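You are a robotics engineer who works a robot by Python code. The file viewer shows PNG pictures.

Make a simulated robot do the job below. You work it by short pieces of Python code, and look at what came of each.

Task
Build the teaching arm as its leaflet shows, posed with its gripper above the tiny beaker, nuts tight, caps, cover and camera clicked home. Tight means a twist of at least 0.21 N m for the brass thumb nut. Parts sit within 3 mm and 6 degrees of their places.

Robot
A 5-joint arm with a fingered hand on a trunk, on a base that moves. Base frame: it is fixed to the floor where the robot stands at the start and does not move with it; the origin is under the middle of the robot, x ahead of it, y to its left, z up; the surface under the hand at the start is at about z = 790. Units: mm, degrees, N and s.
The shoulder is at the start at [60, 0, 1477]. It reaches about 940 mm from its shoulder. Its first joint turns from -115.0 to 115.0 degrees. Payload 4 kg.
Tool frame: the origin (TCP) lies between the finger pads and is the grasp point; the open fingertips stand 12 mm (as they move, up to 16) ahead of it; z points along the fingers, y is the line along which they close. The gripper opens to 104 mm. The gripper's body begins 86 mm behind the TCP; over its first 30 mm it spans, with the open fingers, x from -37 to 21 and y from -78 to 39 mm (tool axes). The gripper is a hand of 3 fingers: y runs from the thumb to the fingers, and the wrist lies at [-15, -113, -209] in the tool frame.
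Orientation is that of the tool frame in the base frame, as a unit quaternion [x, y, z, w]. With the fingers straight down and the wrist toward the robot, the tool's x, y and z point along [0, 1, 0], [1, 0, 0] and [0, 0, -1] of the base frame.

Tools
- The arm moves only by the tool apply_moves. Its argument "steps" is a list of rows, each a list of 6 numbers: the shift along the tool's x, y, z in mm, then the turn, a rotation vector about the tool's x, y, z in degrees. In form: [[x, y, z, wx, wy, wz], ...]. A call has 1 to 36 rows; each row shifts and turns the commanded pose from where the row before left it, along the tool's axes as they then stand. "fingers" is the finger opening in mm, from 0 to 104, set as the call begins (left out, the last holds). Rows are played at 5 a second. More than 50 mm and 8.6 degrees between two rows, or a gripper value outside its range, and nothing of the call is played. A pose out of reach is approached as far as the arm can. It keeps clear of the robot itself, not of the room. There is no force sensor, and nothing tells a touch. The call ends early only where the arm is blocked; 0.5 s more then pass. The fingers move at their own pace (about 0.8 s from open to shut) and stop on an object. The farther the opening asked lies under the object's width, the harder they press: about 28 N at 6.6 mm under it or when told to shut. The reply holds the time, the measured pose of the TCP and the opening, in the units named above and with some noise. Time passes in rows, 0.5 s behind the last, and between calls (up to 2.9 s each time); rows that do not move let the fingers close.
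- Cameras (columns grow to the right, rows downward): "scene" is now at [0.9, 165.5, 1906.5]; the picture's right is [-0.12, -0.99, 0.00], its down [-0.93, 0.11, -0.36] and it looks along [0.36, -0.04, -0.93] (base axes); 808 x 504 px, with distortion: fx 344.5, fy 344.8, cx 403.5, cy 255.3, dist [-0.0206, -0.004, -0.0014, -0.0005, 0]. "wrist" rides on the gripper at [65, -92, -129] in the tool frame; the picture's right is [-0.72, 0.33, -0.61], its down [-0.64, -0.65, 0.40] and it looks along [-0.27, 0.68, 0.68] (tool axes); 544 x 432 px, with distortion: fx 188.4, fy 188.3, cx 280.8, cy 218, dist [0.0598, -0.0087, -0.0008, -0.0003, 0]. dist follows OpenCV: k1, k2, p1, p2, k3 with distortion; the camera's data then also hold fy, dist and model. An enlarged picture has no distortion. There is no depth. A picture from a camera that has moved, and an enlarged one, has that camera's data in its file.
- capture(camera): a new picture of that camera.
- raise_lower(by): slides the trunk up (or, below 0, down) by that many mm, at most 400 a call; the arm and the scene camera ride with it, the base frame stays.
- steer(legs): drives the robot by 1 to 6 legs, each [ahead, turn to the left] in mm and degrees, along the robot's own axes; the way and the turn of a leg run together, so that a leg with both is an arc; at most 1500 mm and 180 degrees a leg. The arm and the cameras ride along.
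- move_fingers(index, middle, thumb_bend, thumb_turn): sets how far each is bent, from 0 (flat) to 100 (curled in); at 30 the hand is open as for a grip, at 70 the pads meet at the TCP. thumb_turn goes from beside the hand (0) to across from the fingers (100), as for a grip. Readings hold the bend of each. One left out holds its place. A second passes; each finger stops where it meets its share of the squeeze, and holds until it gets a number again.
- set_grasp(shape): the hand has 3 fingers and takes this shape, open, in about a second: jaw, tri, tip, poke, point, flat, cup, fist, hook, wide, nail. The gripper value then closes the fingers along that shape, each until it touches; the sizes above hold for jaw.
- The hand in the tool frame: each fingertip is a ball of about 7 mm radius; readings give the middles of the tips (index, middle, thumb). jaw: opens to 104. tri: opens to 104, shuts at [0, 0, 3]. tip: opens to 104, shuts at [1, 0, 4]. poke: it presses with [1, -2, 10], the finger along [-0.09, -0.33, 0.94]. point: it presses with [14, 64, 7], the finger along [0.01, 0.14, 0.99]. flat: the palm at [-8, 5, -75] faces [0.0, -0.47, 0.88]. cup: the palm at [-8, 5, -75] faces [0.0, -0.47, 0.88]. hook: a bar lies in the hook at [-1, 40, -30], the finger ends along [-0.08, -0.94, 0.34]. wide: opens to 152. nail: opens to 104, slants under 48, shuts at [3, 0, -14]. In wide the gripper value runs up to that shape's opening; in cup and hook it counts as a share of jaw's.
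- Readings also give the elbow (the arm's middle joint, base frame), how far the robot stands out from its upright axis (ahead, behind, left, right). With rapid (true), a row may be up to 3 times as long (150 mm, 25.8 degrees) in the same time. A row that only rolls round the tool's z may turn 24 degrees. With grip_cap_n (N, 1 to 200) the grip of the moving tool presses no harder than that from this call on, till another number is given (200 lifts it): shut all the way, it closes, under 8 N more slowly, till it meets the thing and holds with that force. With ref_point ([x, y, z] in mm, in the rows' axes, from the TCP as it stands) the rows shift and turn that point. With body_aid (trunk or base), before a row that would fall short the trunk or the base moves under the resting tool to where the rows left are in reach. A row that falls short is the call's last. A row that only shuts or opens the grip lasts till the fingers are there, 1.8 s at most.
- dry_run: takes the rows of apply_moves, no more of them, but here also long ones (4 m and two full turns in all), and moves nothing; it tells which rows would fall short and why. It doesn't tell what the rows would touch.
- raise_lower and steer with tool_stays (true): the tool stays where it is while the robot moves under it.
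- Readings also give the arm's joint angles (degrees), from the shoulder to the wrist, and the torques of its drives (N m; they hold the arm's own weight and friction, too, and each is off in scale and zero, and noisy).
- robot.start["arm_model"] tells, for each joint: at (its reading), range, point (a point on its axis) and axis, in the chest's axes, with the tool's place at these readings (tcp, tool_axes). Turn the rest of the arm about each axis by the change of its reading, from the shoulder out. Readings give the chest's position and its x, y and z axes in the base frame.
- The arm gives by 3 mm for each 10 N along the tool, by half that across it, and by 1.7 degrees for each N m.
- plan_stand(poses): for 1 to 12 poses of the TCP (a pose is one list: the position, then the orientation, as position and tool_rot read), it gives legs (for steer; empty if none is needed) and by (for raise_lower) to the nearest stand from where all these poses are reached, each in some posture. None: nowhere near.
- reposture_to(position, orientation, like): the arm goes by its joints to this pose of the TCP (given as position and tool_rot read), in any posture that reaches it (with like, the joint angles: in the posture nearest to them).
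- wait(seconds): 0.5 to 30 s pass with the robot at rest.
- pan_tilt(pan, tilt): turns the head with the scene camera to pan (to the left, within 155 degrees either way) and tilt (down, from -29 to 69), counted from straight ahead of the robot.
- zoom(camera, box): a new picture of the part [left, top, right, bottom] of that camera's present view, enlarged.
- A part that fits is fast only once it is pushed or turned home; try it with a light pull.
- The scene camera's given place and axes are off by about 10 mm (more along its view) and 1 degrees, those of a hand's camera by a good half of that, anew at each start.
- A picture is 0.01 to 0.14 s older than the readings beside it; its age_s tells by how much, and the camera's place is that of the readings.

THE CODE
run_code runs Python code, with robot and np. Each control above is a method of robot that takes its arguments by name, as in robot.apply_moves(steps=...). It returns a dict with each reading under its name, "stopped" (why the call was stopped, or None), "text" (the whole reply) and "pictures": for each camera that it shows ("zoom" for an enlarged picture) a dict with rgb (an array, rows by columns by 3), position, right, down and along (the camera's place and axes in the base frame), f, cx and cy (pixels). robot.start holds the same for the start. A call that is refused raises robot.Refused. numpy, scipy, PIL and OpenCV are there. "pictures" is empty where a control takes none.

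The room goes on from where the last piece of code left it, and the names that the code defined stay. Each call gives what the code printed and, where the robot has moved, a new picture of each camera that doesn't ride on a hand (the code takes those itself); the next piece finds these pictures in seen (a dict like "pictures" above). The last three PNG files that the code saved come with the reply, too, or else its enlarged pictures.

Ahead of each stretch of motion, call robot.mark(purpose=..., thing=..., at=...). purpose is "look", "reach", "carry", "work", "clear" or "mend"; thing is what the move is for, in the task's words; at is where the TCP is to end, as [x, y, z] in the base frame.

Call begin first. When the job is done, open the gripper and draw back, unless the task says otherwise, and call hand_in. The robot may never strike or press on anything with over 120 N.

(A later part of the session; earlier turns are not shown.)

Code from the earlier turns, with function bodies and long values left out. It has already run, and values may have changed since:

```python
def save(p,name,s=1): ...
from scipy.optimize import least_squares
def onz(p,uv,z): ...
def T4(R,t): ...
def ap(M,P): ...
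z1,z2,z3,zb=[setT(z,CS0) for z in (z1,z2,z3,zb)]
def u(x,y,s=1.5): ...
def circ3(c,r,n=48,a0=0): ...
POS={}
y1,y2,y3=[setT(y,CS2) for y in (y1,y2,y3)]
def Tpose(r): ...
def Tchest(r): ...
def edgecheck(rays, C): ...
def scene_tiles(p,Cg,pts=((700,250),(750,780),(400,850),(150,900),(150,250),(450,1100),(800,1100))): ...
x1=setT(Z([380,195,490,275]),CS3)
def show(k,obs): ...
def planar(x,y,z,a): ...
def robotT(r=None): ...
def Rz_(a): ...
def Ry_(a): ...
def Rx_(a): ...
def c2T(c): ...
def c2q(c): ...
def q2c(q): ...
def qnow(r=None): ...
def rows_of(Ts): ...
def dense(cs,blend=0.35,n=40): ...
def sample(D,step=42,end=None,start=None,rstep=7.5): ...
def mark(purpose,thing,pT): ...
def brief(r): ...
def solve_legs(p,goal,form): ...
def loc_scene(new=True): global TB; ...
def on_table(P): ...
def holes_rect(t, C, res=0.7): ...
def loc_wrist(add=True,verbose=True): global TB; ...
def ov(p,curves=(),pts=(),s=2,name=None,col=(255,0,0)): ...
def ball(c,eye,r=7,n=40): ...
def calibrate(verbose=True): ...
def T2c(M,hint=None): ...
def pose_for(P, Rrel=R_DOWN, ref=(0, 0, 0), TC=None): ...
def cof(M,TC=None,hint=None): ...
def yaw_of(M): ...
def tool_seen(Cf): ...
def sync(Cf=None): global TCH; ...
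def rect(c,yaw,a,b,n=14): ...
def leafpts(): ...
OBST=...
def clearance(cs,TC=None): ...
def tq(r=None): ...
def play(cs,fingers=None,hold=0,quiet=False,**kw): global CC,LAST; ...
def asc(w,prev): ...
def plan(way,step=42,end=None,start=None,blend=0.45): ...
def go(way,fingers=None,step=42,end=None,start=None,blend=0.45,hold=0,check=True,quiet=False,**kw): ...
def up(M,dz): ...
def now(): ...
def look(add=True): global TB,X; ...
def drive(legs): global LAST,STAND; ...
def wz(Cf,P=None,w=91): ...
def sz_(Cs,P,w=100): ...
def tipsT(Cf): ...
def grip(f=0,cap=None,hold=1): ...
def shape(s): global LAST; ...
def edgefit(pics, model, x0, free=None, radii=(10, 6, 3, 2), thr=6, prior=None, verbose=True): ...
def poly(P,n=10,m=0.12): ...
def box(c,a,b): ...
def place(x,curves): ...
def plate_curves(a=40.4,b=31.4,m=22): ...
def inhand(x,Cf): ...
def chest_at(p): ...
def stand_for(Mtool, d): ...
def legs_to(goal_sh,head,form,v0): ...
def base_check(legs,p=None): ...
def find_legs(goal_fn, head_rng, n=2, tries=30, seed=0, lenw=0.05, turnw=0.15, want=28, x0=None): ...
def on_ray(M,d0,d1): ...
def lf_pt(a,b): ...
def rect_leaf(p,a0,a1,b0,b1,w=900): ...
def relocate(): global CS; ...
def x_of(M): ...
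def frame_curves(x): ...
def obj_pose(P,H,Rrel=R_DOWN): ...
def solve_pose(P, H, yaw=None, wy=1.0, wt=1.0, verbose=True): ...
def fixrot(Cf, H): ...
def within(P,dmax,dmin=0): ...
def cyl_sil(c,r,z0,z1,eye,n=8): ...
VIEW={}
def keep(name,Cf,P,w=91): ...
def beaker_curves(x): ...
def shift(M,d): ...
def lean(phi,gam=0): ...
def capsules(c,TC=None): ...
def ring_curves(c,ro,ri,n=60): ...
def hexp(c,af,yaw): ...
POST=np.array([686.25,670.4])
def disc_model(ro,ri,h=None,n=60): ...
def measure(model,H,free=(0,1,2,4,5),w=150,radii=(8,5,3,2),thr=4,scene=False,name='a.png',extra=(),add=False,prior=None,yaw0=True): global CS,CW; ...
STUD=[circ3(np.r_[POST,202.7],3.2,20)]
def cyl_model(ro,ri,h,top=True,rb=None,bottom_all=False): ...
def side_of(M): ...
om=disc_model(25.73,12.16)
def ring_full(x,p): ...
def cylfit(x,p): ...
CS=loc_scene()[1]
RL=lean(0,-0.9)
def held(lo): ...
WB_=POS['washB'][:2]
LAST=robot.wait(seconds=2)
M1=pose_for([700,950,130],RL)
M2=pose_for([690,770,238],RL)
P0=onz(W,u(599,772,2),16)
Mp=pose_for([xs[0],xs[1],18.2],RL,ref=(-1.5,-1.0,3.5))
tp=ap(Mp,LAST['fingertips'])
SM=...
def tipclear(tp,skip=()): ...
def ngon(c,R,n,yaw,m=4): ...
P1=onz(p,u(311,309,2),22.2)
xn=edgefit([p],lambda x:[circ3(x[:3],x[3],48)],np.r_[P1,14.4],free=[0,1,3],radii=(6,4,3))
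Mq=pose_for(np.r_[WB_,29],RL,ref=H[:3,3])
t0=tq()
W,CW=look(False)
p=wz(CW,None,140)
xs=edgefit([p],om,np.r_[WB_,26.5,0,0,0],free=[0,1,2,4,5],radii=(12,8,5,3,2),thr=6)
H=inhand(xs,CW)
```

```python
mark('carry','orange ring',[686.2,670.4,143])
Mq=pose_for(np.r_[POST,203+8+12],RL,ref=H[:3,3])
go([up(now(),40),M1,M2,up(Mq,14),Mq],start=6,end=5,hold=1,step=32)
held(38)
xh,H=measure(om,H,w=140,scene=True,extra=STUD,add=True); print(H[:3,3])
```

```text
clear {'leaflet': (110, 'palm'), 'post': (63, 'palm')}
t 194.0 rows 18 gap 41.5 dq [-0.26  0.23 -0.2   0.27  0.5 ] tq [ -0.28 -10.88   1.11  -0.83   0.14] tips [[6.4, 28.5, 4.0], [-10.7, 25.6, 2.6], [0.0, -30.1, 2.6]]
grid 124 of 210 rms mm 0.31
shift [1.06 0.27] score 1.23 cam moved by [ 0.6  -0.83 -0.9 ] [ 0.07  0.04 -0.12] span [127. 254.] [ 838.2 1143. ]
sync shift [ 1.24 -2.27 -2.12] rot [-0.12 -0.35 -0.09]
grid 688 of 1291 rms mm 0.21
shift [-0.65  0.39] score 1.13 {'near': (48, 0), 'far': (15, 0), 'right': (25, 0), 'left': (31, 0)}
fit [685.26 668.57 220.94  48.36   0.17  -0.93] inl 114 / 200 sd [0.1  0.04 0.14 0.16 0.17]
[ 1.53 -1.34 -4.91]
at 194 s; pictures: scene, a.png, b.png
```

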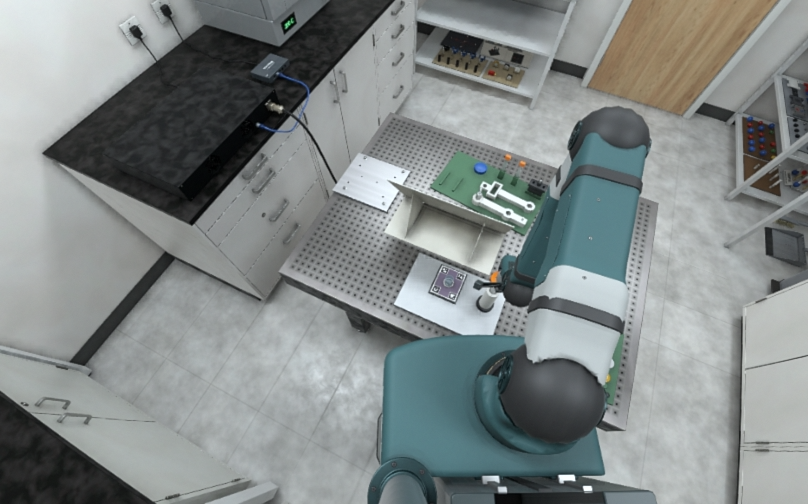

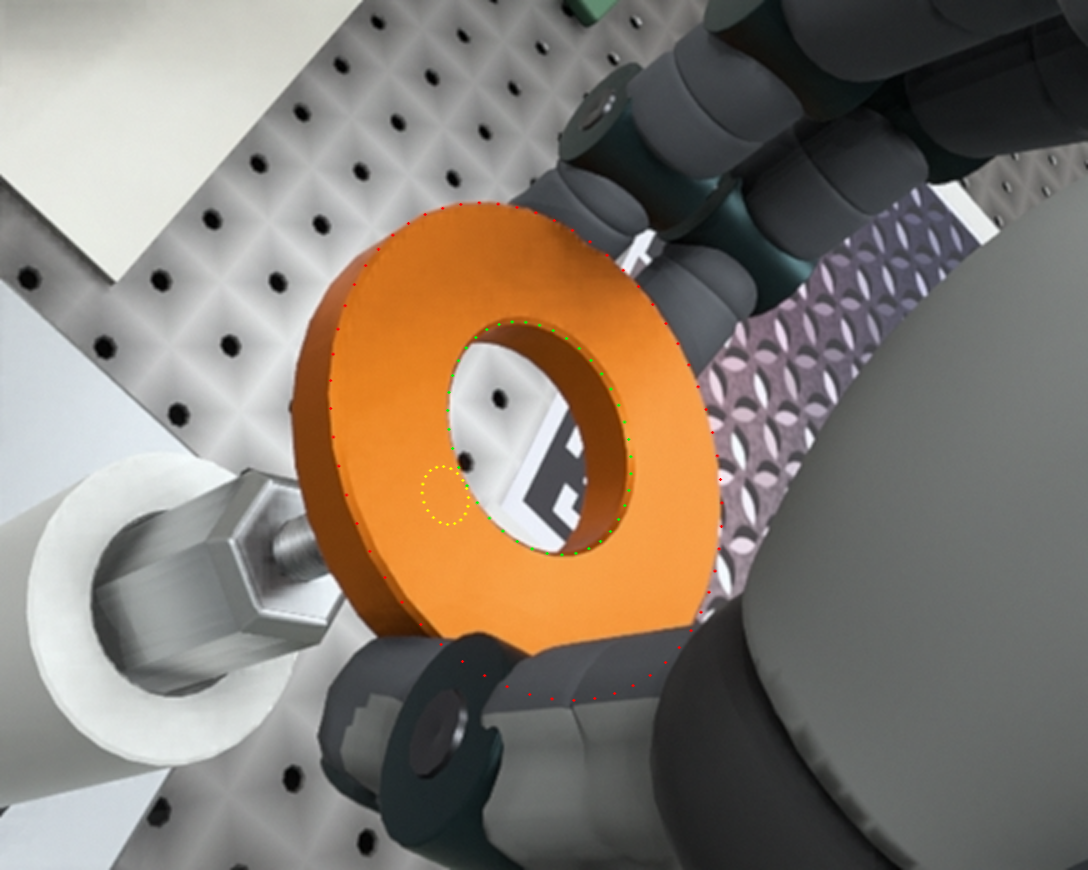

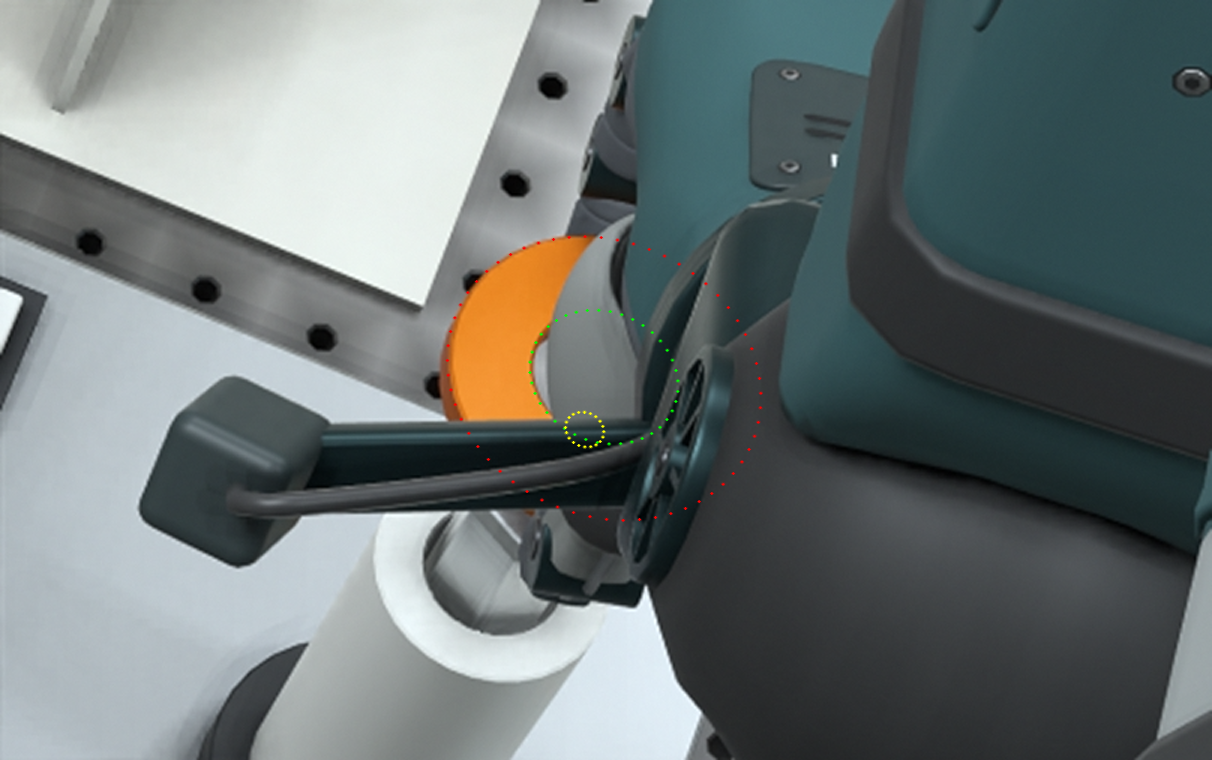

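```python
d=np.r_[POST,182]-xh[:3]
go([shift(now(),[d[0],d[1],-12]),shift(now(),d)],step=14,start=6,end=4,check=False,hold=1); held(38)
xh,H=measure(om,H,w=140,extra=STUD,name='b.png'); t0=tq()
d=np.r_[POST,147.8]-xh[:3]; assert np.hypot(*d[:2])<2.5
go([shift(now(),[d[0],d[1],-3]),shift(now(),d)],step=8,start=3,end=3,check=False,hold=1)
xh,H=measure(om,H,w=160,extra=STUD,radii=(12,8,5,3,2)); print(tq()-t0,H[:3,3])
```

```text
t 195.6 rows 6 gap 41.5 dq [-0.26  0.09  0.05 -0.03  0.22] tq [  0.13 -10.83   1.24  -0.66   0.05] tips [[6.4, 28.5, 4.0], [-10.7, 25.6, 2.6], [0.0, -30.1, 2.6]]
grid 74 of 151 rms mm 0.32
shift [-0.16 -0.63] score 1.08 cam moved by [ 0.17 -1.34 -0.05] [-0.    0.02 -0.04] span [203.2 279.4] [ 787.4 1041.4]
sync shift [ 1.96 -1.69 -1.18] rot [ 0.03 -0.08  0.11]
fit [687.88 671.78 184.23  48.41   0.32  -1.47] inl 74 / 100 sd [0.13 0.08 0.16 0.17 0.16]
t 197.0 rows 7 gap 41.5 dq [-0.17 -0.09  0.16  0.23  0.19] tq [  0.35 -11.63  -0.1   -0.8    0.03] tips [[5.7, 27.2, 4.3], [-10.9, 25.0, 2.9], [-1.3, -30.7, 3.4]]
grid 56 of 114 rms mm 0.23
shift [-1.06 -0.37] score 1.16 cam moved by [0.25 0.03 0.84] [-0.01  0.02  0.11] span [279.4 279.4] [762.  965.2]
sync shift [-0.47 -0.78 -1.21] rot [-0.   -0.09  0.16]
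fit [687.22 670.16 149.84  48.57  -0.44  -0.46] inl 61 / 100 sd [0.15 0.1  0.19 0.21 0.19]
[ 0.22 -0.8  -1.34 -0.14 -0.02] [ 2.17 -3.23 -7.12]
at 197 s; pictures: scene, b.png, a.png
```

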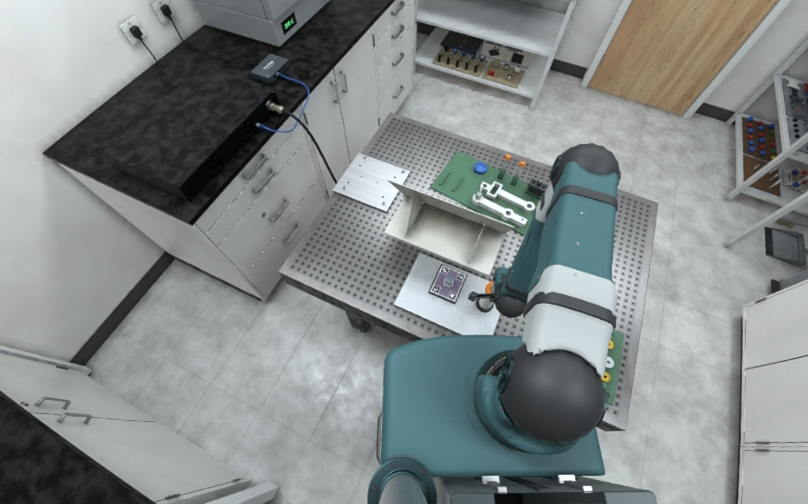

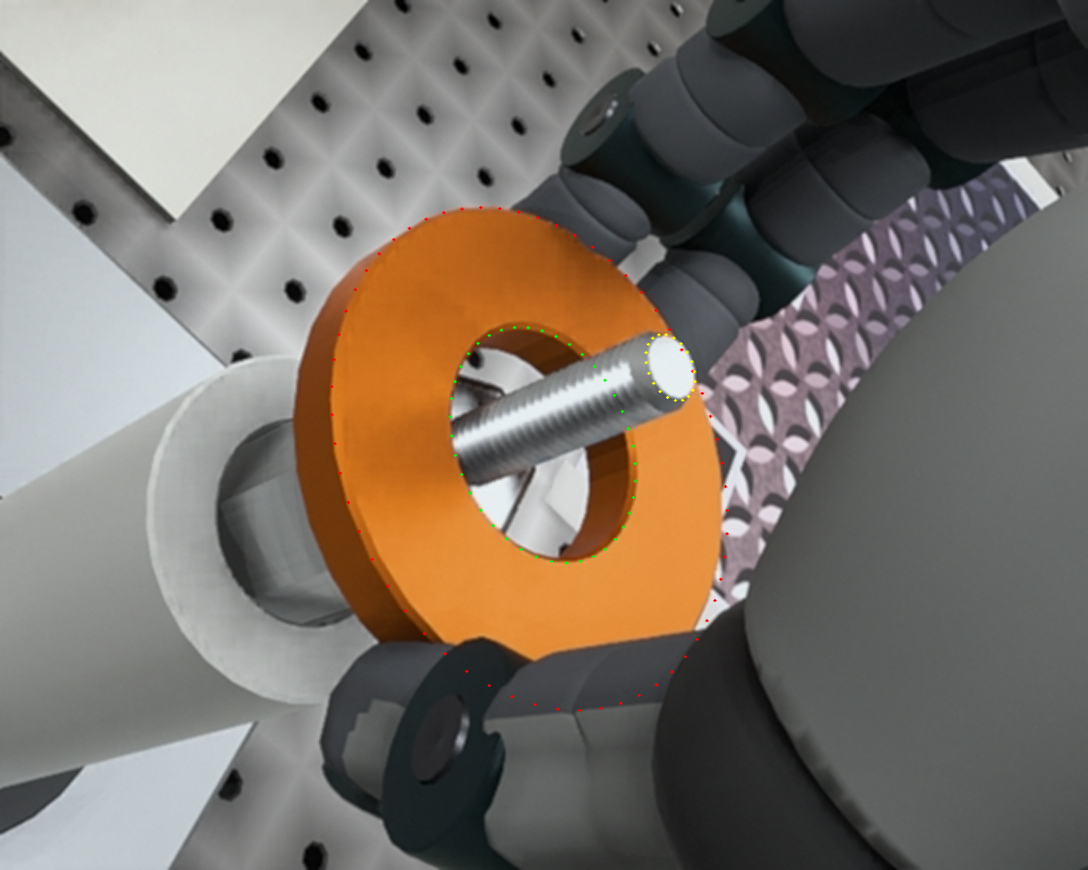

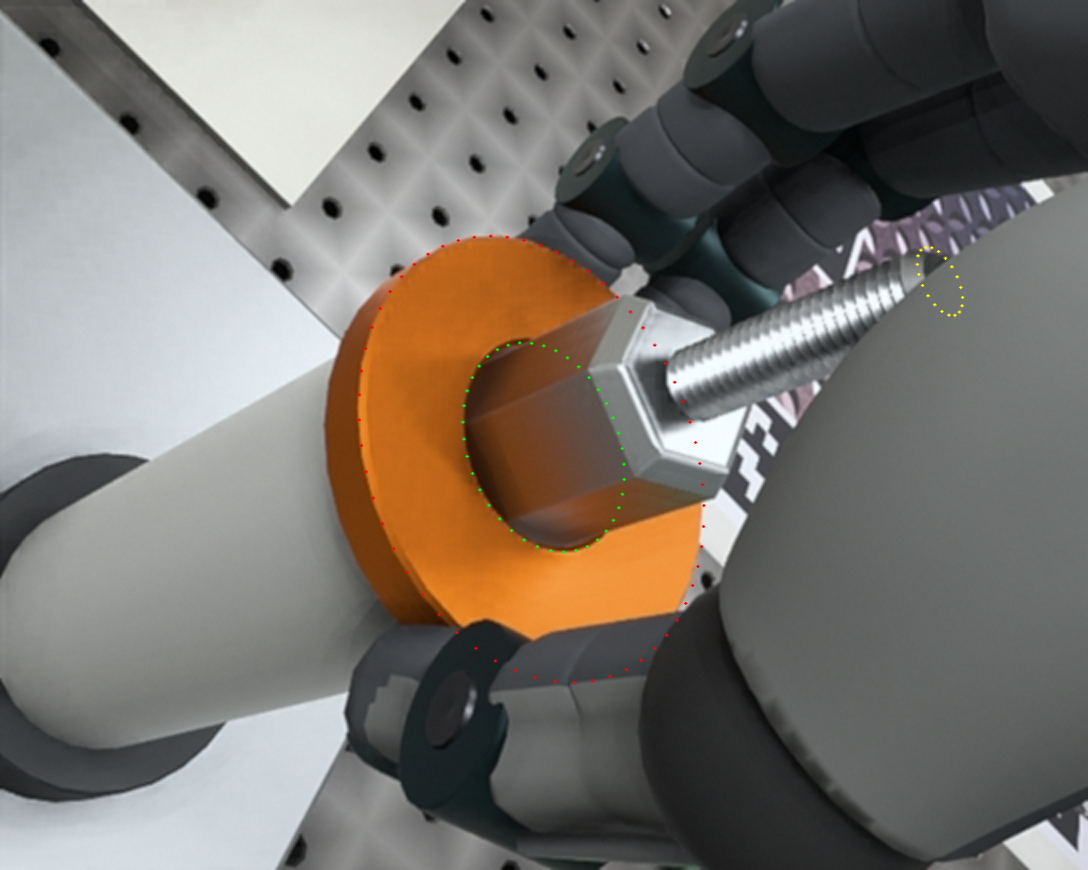

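```python
mark('clear','orange ring',[686,670,240])
grip(60,hold=1)
def link1_curves(x,p=None):
    # origin: middle of the hex hole's top; local x toward the elbow post
    af,Rb,wb,zb=x[6:10]
    cv=poly(hexp([0,0,0],af,30),6,0.15)
    for a0 in (50,230): a=np.radians(np.linspace(a0,a0+80,12)); cv.append(np.c_[Rb*np.cos(a),Rb*np.sin(a),0*a])
    for s in (-1,1):
        cv.append(np.c_[np.linspace(25,105,20),np.full(20,s*wb/2),np.full(20,zb)]); cv.append(np.c_[np.linspace(-66,-25,10),np.full(10,s*wb/2),np.full(10,zb)])
    cv+=[circ3([130,0,x[10]],3.2,14),circ3([-58,0,x[11]],3.0,12)]
    a=np.radians(np.linspace(-120,120,24)); cv.append(np.c_[130+Rb*np.cos(a),Rb*np.sin(a),0*a+zb])
    return place(x[:6],cv)
pics=VIEW['l1hex']+VIEW['l1post']+[x1,y2,z3]
L1=edgefit(pics,link1_curves,[304,632.8,32.9,-98.1,0,0,21,21,26,0,56.5,15],free=[0,1,2,3,6,7,8,10,11],radii=(5,3,2,1.5),thr=8)
ov(VIEW['l1hex'][0],link1_curves(L1),name='a.png'); ov(VIEW['l1post'][0],link1_curves(L1),name='b.png')
G1=ap(T4(Rz_(L1[3]),L1[:3]),[58,0,-13]); Mp=T4(Rz_(L1[3]+270)@lean(0,-0.9),[0,0,0]); Mp[:3,3]=G1-Mp[:3,:3]@[-2,-0.5,3.5]; print(G1,yaw_of(Mp))
legs=find_legs(on_ray(Mp,400,445),(160,205),tries=15)
e=base_check(legs)[1]; TCn=chest_at(e); cb=cof(Mp,TCn); print(cb,c2q(cb),clearance([cb],TCn))
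```

```text
t 198.0 rows 1 gap 58.7 dq [-0.17  0.21 -0.14  0.03  0.19] tq [ -0.27 -11.25   1.6   -0.75   0.09] tips [[6.3, 37.2, 3.5], [-11.7, 36.0, 2.8], [0.0, -38.5, 2.8]]
fit [304.27 633.02  32.11 -97.98   0.     0.    20.04  20.96  27.35   0.    58.77  16.26] inl 692 / 1020 sd [0.03 0.03 0.05 0.02 0.09 0.03 0.06 0.07 0.19]
[296.22 575.58  19.11] 172.01961980941203
legs [[135.0, 46.9], [155.7, -48.4]] ({'leg': 60, 'column': 27, 'bench': 221}, array([ 909.9 ,  534.28, -156.78])) miss [-0.12  0.25]
[ -31.19  445.83 -457.76  142.1     0.01] [ 31.19 105.16  59.82 -22.88   0.01] {'leaflet': (32, 'fore'), 'pins': (112, 'palm')}
at 198 s; pictures: scene, a.png, b.png
```

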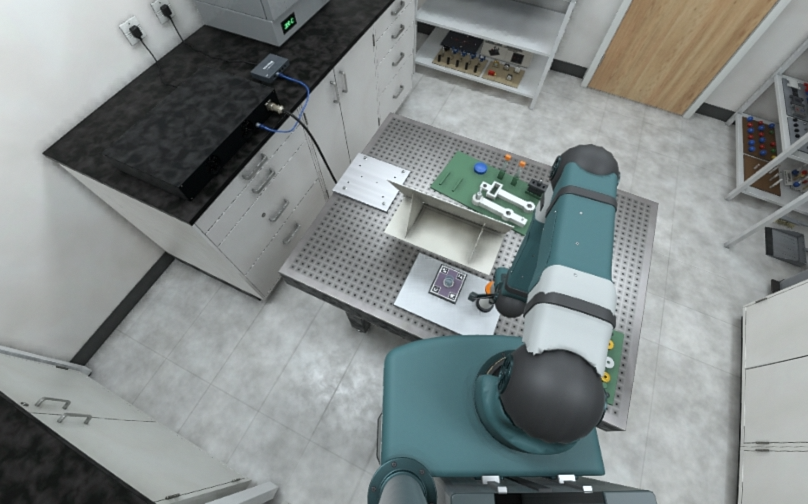

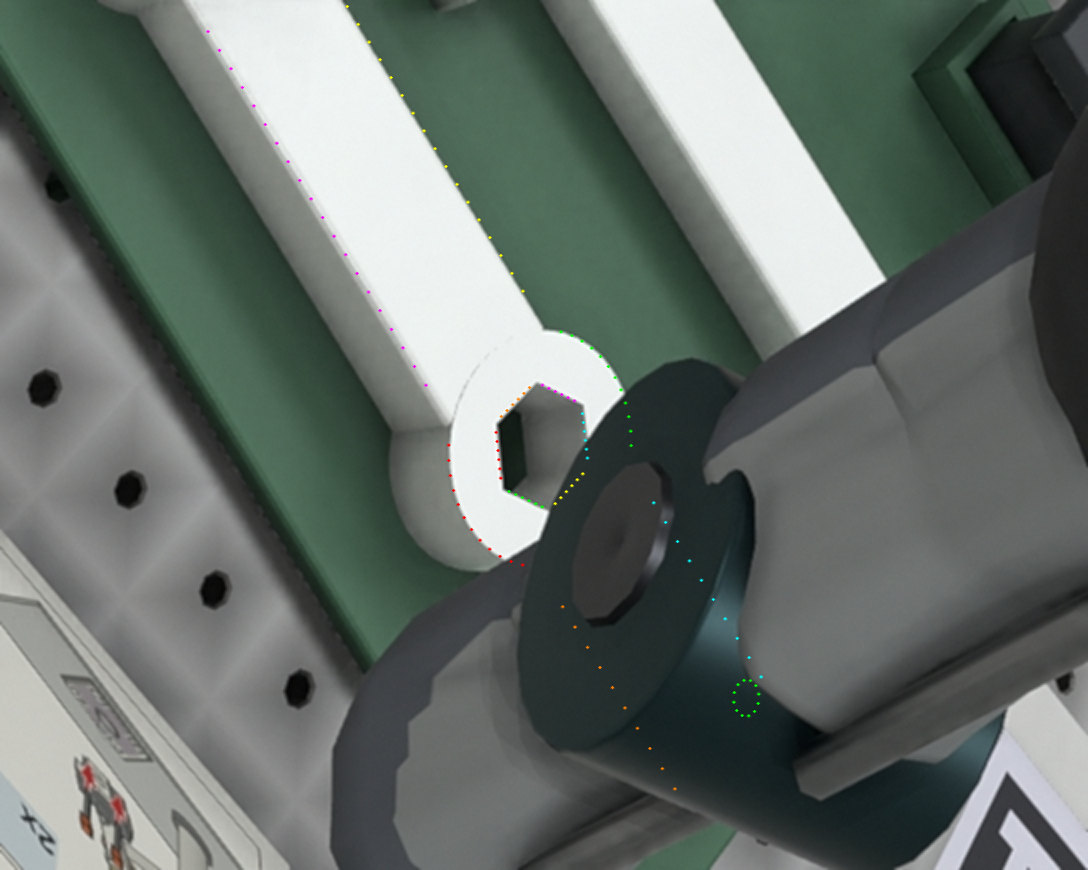

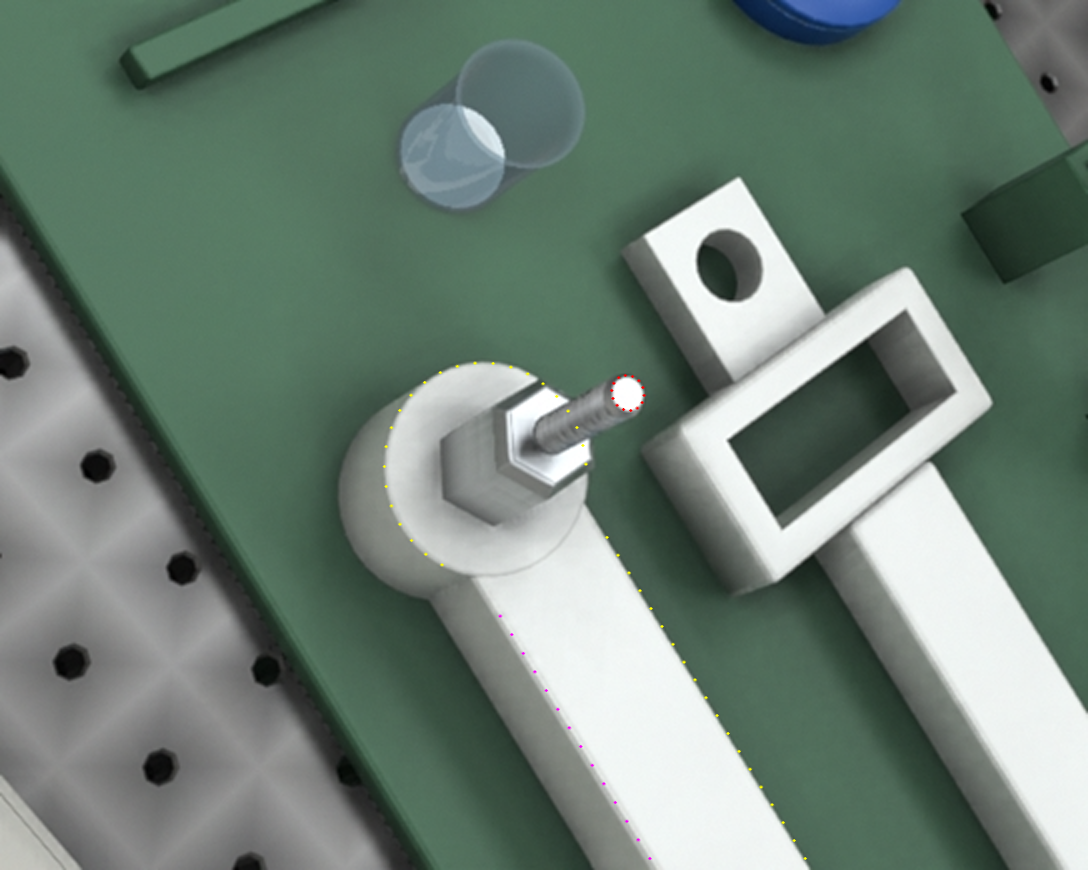

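```python
OBST['post']=np.vstack([[[686.2,670.3,z] for z in range(140,204,8)]]+[circ3([686.2,670.3,z],14,8) for z in range(20,141,20)])
c3=np.array([cb[0]+6,350,-130,143,0])
go([up(now(),100),c3],start=8,check=False)
mark('reach','upper arm link',G1)
drive(legs)
W,CW=relocate(); save(W,'b.png',1.5)
p=keep('l1',CW,G1,170)
L1b=edgefit([p],link1_curves,L1,free=[0,1,3],radii=(5,3,2),thr=8); ov(p,link1_curves(L1b),name='a.png')
for n,P,w in (('l2hex',[232,698,29],91),('l2slot',[211,545,29],100),('l1hex',[304,632.8,33],91),('servo',[150,700,65],100),('pins',[135,580,110],130)): keep(n,CW,P,w)
def grasp_pose(G,yaw,ref,gam=-0.9,wy=1):
    # hand across a bar whose normal has this yaw: lean the hand as much as the arm's plane demands
    s=least_squares(lambda v:[(yaw_of(pose_for(G,lean(v[0],gam),ref))-yaw+180)%360-180],[0.]); print('lean %.1f'%s.x[0]); return pose_for(G,lean(s.x[0],gam),ref)
Mp=grasp_pose(G1,172.02,(-2,-0.5,3.5)); print(c2q(cof(Mp)),clearance([cof(Mp)]))
```

```text
t 200.1 rows 8 gap 59.7 dq [-0.09  0.27 -0.17  0.11  0.1 ] tq [  0.27 -11.25  -1.85  -0.79   0.03] tips [[6.3, 37.2, 3.5], [-12.2, 36.9, 4.9], [0.6, -38.0, 3.2]]
t 205.3 None {} [ 912.78  533.97 -156.33]
grid 571 of 1044 rms mm 0.20
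shift [-1.13  0.54] score 1.15 {'near': (35, 0), 'far': (12, 0), 'right': (19, 0), 'left': (29, 0)}
grid 377 of 451 rms mm 0.28
shift [ 0.74 -0.93] score 1.69 cam moved by [ 0.83 -1.35  0.29] [ 0.02  0.   -0.03] span [-0.  0.] [ 457.2 1143. ]
sync shift [ 0.26  0.11 -2.22] rot [ 0.07 -0.14  0.08]
robot [ 912.07  534.28 -156.28] res [[ 0.    0.02 -0.02 -1.04  0.18  0.01]
 [ 0.02 -0.03 -0.01  0.03  0.15  0.34]]
fit [304.19 633.18  32.11 -97.84   0.     0.    20.04  20.96  27.35   0.    58.77  16.26] inl 142 / 170 sd [0.07 0.08 0.06]
lean 0.0
[ 31.69 105.07  59.49 -22.45   0.01] {'leaflet': (32, 'fore'), 'pins': (112, 'palm')}
at 205 s; pictures: scene, b.png, a.png
```

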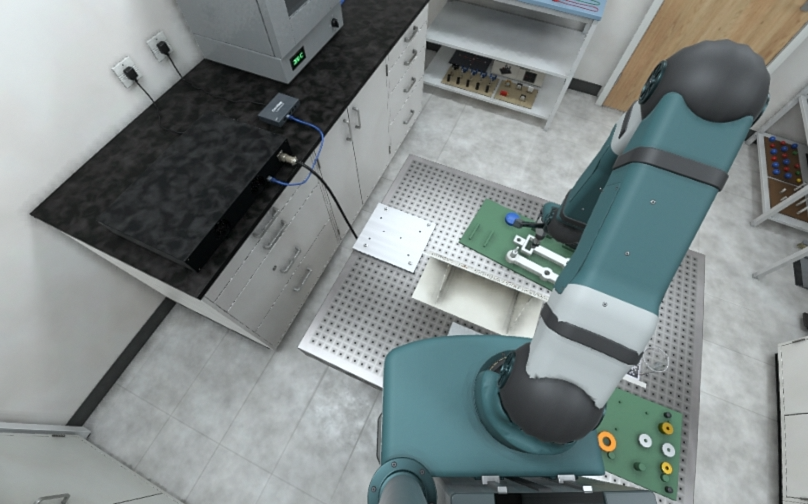

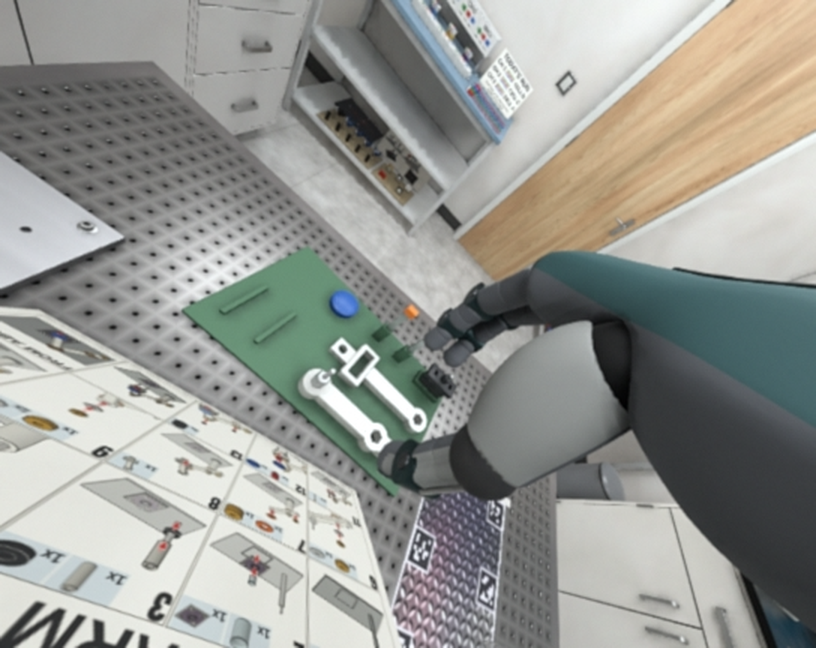

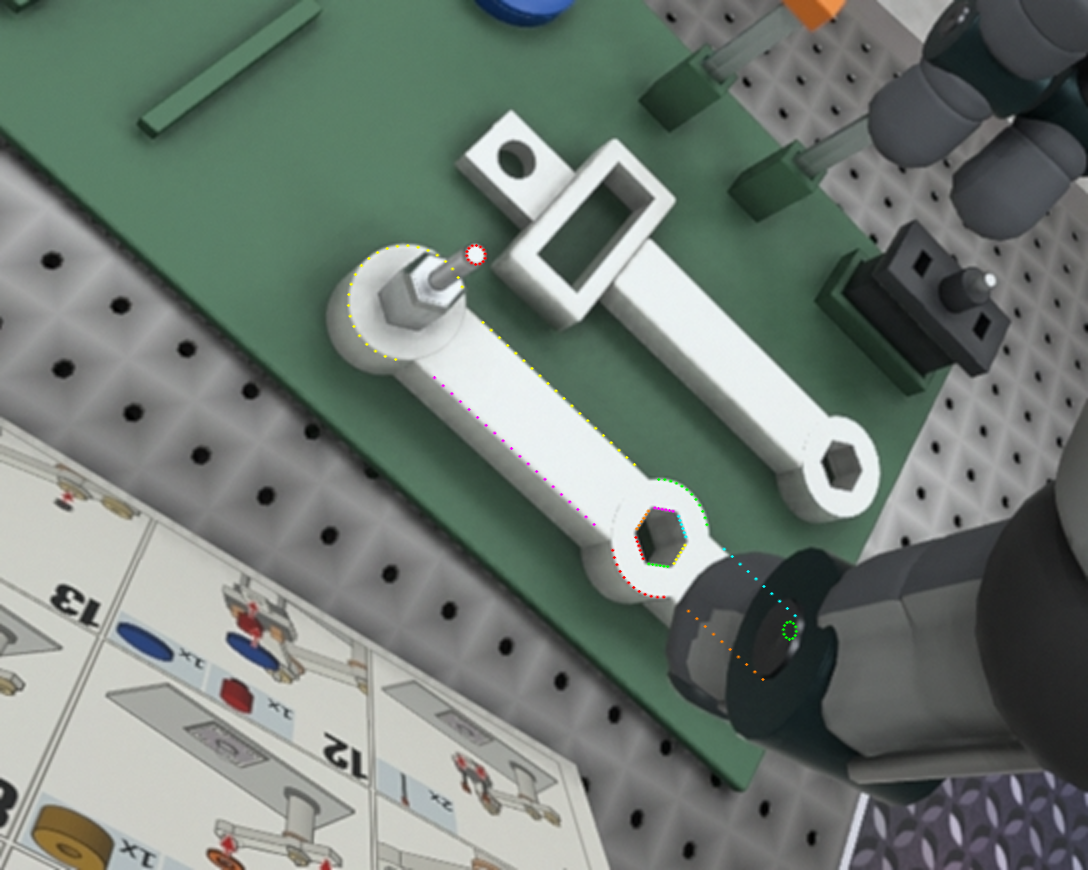

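```python
go([up(Mp,190),up(Mp,28)],fingers=42,end=6,hold=1)
W,CW=look(); p=keep('l1',CW,G1+[0,-20,20],230)
L1b=edgefit([p],link1_curves,L1,free=[0,1,3],radii=(5,3,2),thr=8); ov(p,link1_curves(L1b),name='b.png')
Mp=grasp_pose(G1+[0,0,0.8],172.02,(-2,-0.8,3.5))
t0=tq(); go([Mp],step=12,start=8,end=3,check=False); print(tq()-t0)
grip(0,28,hold=4)
W,CW=look(False); print(tipsT(CW)); p=wz(CW,G1+[0,-30,30],270)
L1c=edgefit([p],link1_curves,L1,free=[0,1,2,3,4,5],radii=(6,4,3,2),thr=8); ov(p,link1_curves(L1c),name='a.png'); H=inhand(L1c,CW); print(H[:3,3])
```

```text
clear {'leaflet': (46, 'fore'), 'pins': (112, 'palm')}
t 207.9 rows 11 gap 42.2 dq [-0.19  0.2   0.11 -0.41 -0.01] tq [ -0.34 -13.74  -2.84  -0.78   0.1 ] tips [[6.4, 28.4, 4.5], [-11.8, 27.7, 3.7], [0.5, -28.8, 2.9]]
grid 70 of 106 rms mm 0.30
shift [-0.71 -0.11] score 1.47 cam moved by [-0.62 -0.24 -0.03] [-0.01  0.04 -0.03] span [  0.  330.2] [381.  914.4]
sync shift [ 1.02 -0.91 -2.38] rot [0.17 0.09 0.28]
fit [304.18 632.71  32.11 -98.04   0.     0.    20.04  20.96  27.35   0.    58.77  16.26] inl 95 / 170 sd [0.05 0.06 0.03]
lean -0.1
t 209.0 rows 4 gap 42.2 dq [-0.19  0.28 -0.06 -0.22  0.01] tq [ -0.25 -13.8   -2.77  -0.83   0.06] tips [[6.4, 28.4, 4.5], [-11.8, 27.7, 3.7], [0.5, -28.8, 2.9]]
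[ 0.09 -0.06  0.07 -0.05 -0.04]
t 210.7 rows 4 gap 21.4 dq [-0.19  0.28  0.04 -0.42  0.01] tq [ -0.6  -13.92  -3.17  -0.67   0.08] tips [[6.5, 18.8, 3.7], [-11.0, 18.4, 2.8], [-0.4, -18.6, 3.8]]
grid 22 of 23 rms mm 0.21
shift [ 0.21 -0.35] score 1.98 cam moved by [-0.22 -0.04 -0.12] [-0.02 -0.01  0.05] span [ 25.4 381. ] [355.6 660.4]
sync shift [ 0.93 -1.25 -2.56] rot [0.1  0.07 0.25]
[[275.55 569.46  19.84]
 [278.32 586.74  20.78]
 [313.53 571.26  19.12]]
fit [304.29 632.64  31.95 -98.34   0.76   0.17  20.04  20.96  27.35   0.    58.77  16.26] inl 88 / 170 sd [0.07 0.06 0.09 0.05 0.14 0.05]
[-60.01  -0.97  -8.56]
at 211 s; pictures: scene, b.png, a.png
```

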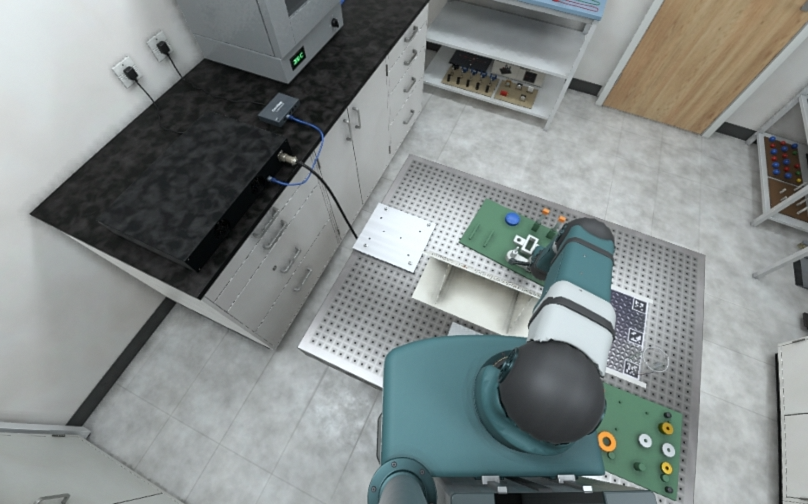

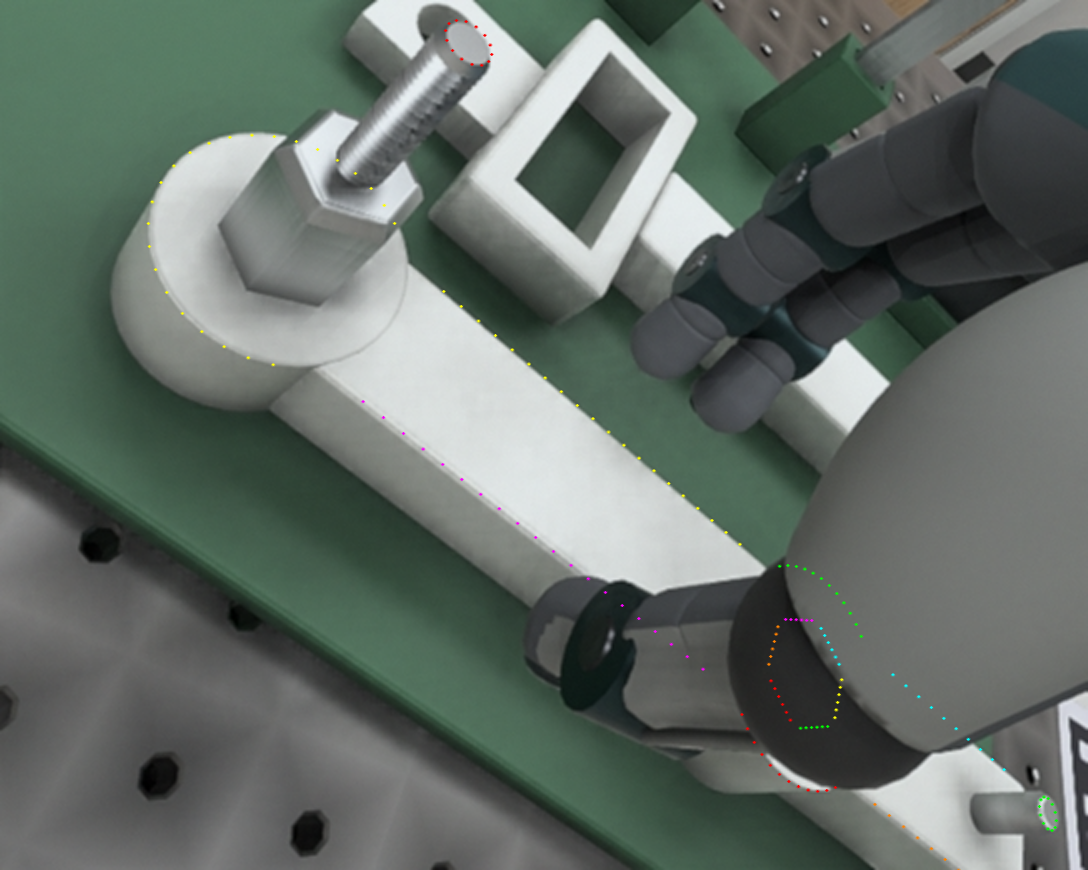

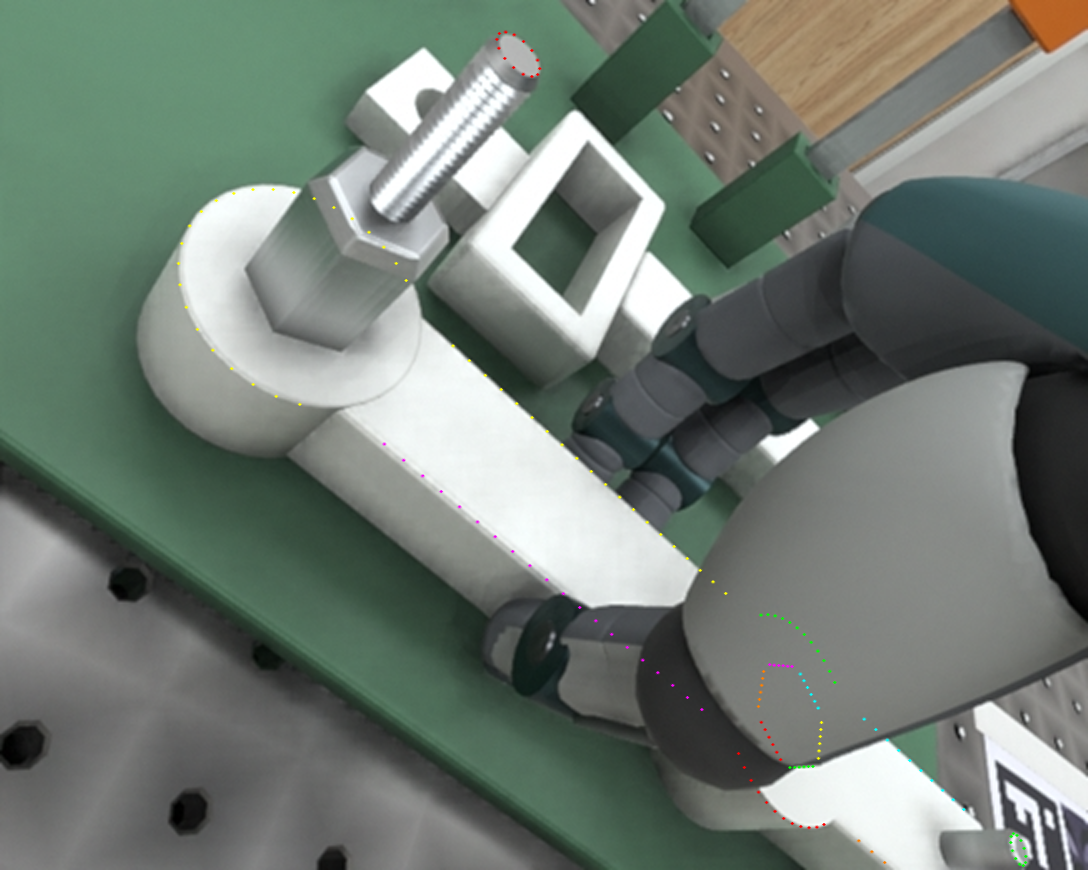

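```python
def post_curves(af,yaw,zt,eye,cx=130):
    # visible vertical edges and foot edges of the elbow's hexagon
    V=np.array(hexp([cx,0,0],af,yaw)); cv=[]
    vis=[np.dot((V[i]+V[(i+1)%6])/2-[cx,0,0],eye-V[i])>0 for i in range(6)]
    for i in range(6):
        if vis[i]: cv.append(V[i]+(V[(i+1)%6]-V[i])*np.linspace(.15,.85,6)[:,None])
        if vis[i]!=vis[i-1]: cv.append(V[i]+np.outer(np.linspace(2,zt-3,8),[0,0,1]))
    return cv
def link1_full(x,p):
    R=Rz_(x[3])@Rx_(x[4])@Ry_(x[5]); eye=R.T@(np.array(p['position'])-x[:3]); af,Rb,wb=x[6:9]
    cv=poly(hexp([0,0,0],af,30),6,0.15); s=np.sign(eye[1])
    for cx,a in ((0,np.r_[np.linspace(50,130,12)]),(0,np.linspace(230,310,12)),(130,np.linspace(-125,125,40))):
        a=np.radians(a); cv.append(np.c_[cx+Rb*np.cos(a),Rb*np.sin(a),0*a])
    for x0,x1,n in ((25,105,20),(-66,-25,10)):
        cv.append(np.c_[np.linspace(x0,x1,n),np.full(n,-s*wb/2),np.full(n,x[9])]); cv.append(np.c_[np.linspace(x0,x1,n),np.full(n,s*wb/2),np.full(n,-23.3)])
    a=np.arctan2(eye[1],eye[0]-130)+np.linspace(-1.2,1.2,20); a=a[np.abs((np.degrees(a))%360-180)>48]
    if len(a)>2: cv.append(np.c_[130+Rb*np.cos(a),Rb*np.sin(a),0*a-23.5])
    cv+=[circ3([130,0,x[10]],3.1,14),circ3([-58,0,x[11]],3.0,12)]+cyl_sil([130,0],3.9,28,54,eye,10)+post_curves(x[12],x[13],24,eye)
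    return place(x[:6],cv)
pics=VIEW['l1hex']+VIEW['l1post']+VIEW['l1']
def fixed_len(model,x0,pics):
    # keep the visible-edge choice fixed while fitting
    return model
L1=edgefit(pics,link1_full,np.r_[L1[:9],-0.8,L1[10:12],20,30],free=[0,1,2,3,6,7,8,9,10,11,12],radii=(5,3,2,1.5),thr=6)
ov(VIEW['l1'][1],link1_full(L1,VIEW['l1'][1]),name='b.png')
mark('carry','upper arm link',[736,641,165])
go([up(now(),25)],step=12,start=4,end=8,check=False); held(15)
def meas_link(H,model,par,w=290,off=(0,0,0),scene=False,add=False,radii=(8,5,3,2),extra=(),ws=120,thr=6):
    global CS,CW
    W,CW=look(add); x0=np.r_[x_of(tool_seen(CW)@H),par]; c=place(x0[:6],[off])[0]; pics=[wz(CW,c,w)]
    if scene: CS=loc_scene()[1]; pics.append(sz_(CS,c,ws))
    x=edgefit(pics,model,x0,free=range(6),radii=radii,thr=thr,verbose=False); print('part',x[:6])
    ov(pics[0],model(x,pics[0])+list(extra),name='a.png')
    if scene: ov(pics[1],model(x,pics[1])+list(extra),s=1.5,name='b.png')
    return x,inhand(x,CW)
xh,H=meas_link(H,link1_full,L1[6:],off=(75,0,5)); print(H[:3,3])
```

```text
fit [304.42 632.97  32.9  -98.06   0.     0.    20.05  21.04  27.12  -0.94  58.06  15.8   20.01  30.  ] inl 901 / 1532 sd [0.03 0.03 0.06 0.01 0.06 0.02 0.06 0.09 0.06 0.15 0.04]
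t 211.7 rows 3 gap 21.5 dq [-0.19  0.36 -0.3  -0.26 -0.09] tq [ -0.49 -14.84  -3.25  -0.88   0.14] tips [[6.5, 18.8, 3.7], [-11.0, 18.4, 2.8], [-0.4, -18.6, 3.8]]
grid 70 of 99 rms mm 0.29
shift [-1.7  -0.27] score 1.53 cam moved by [ 0.   -0.1   0.74] [-0.06  0.02  0.03] span [ -0.  330.2] [381. 889.]
sync shift [ 0.65 -0.37 -3.47] rot [0.16 0.1  0.21]
part [304.19 633.59  56.73 -98.54  -0.1   -0.01]
[-60.06  -1.29  -9.2 ]
at 212 s; pictures: scene, b.png, a.png
```

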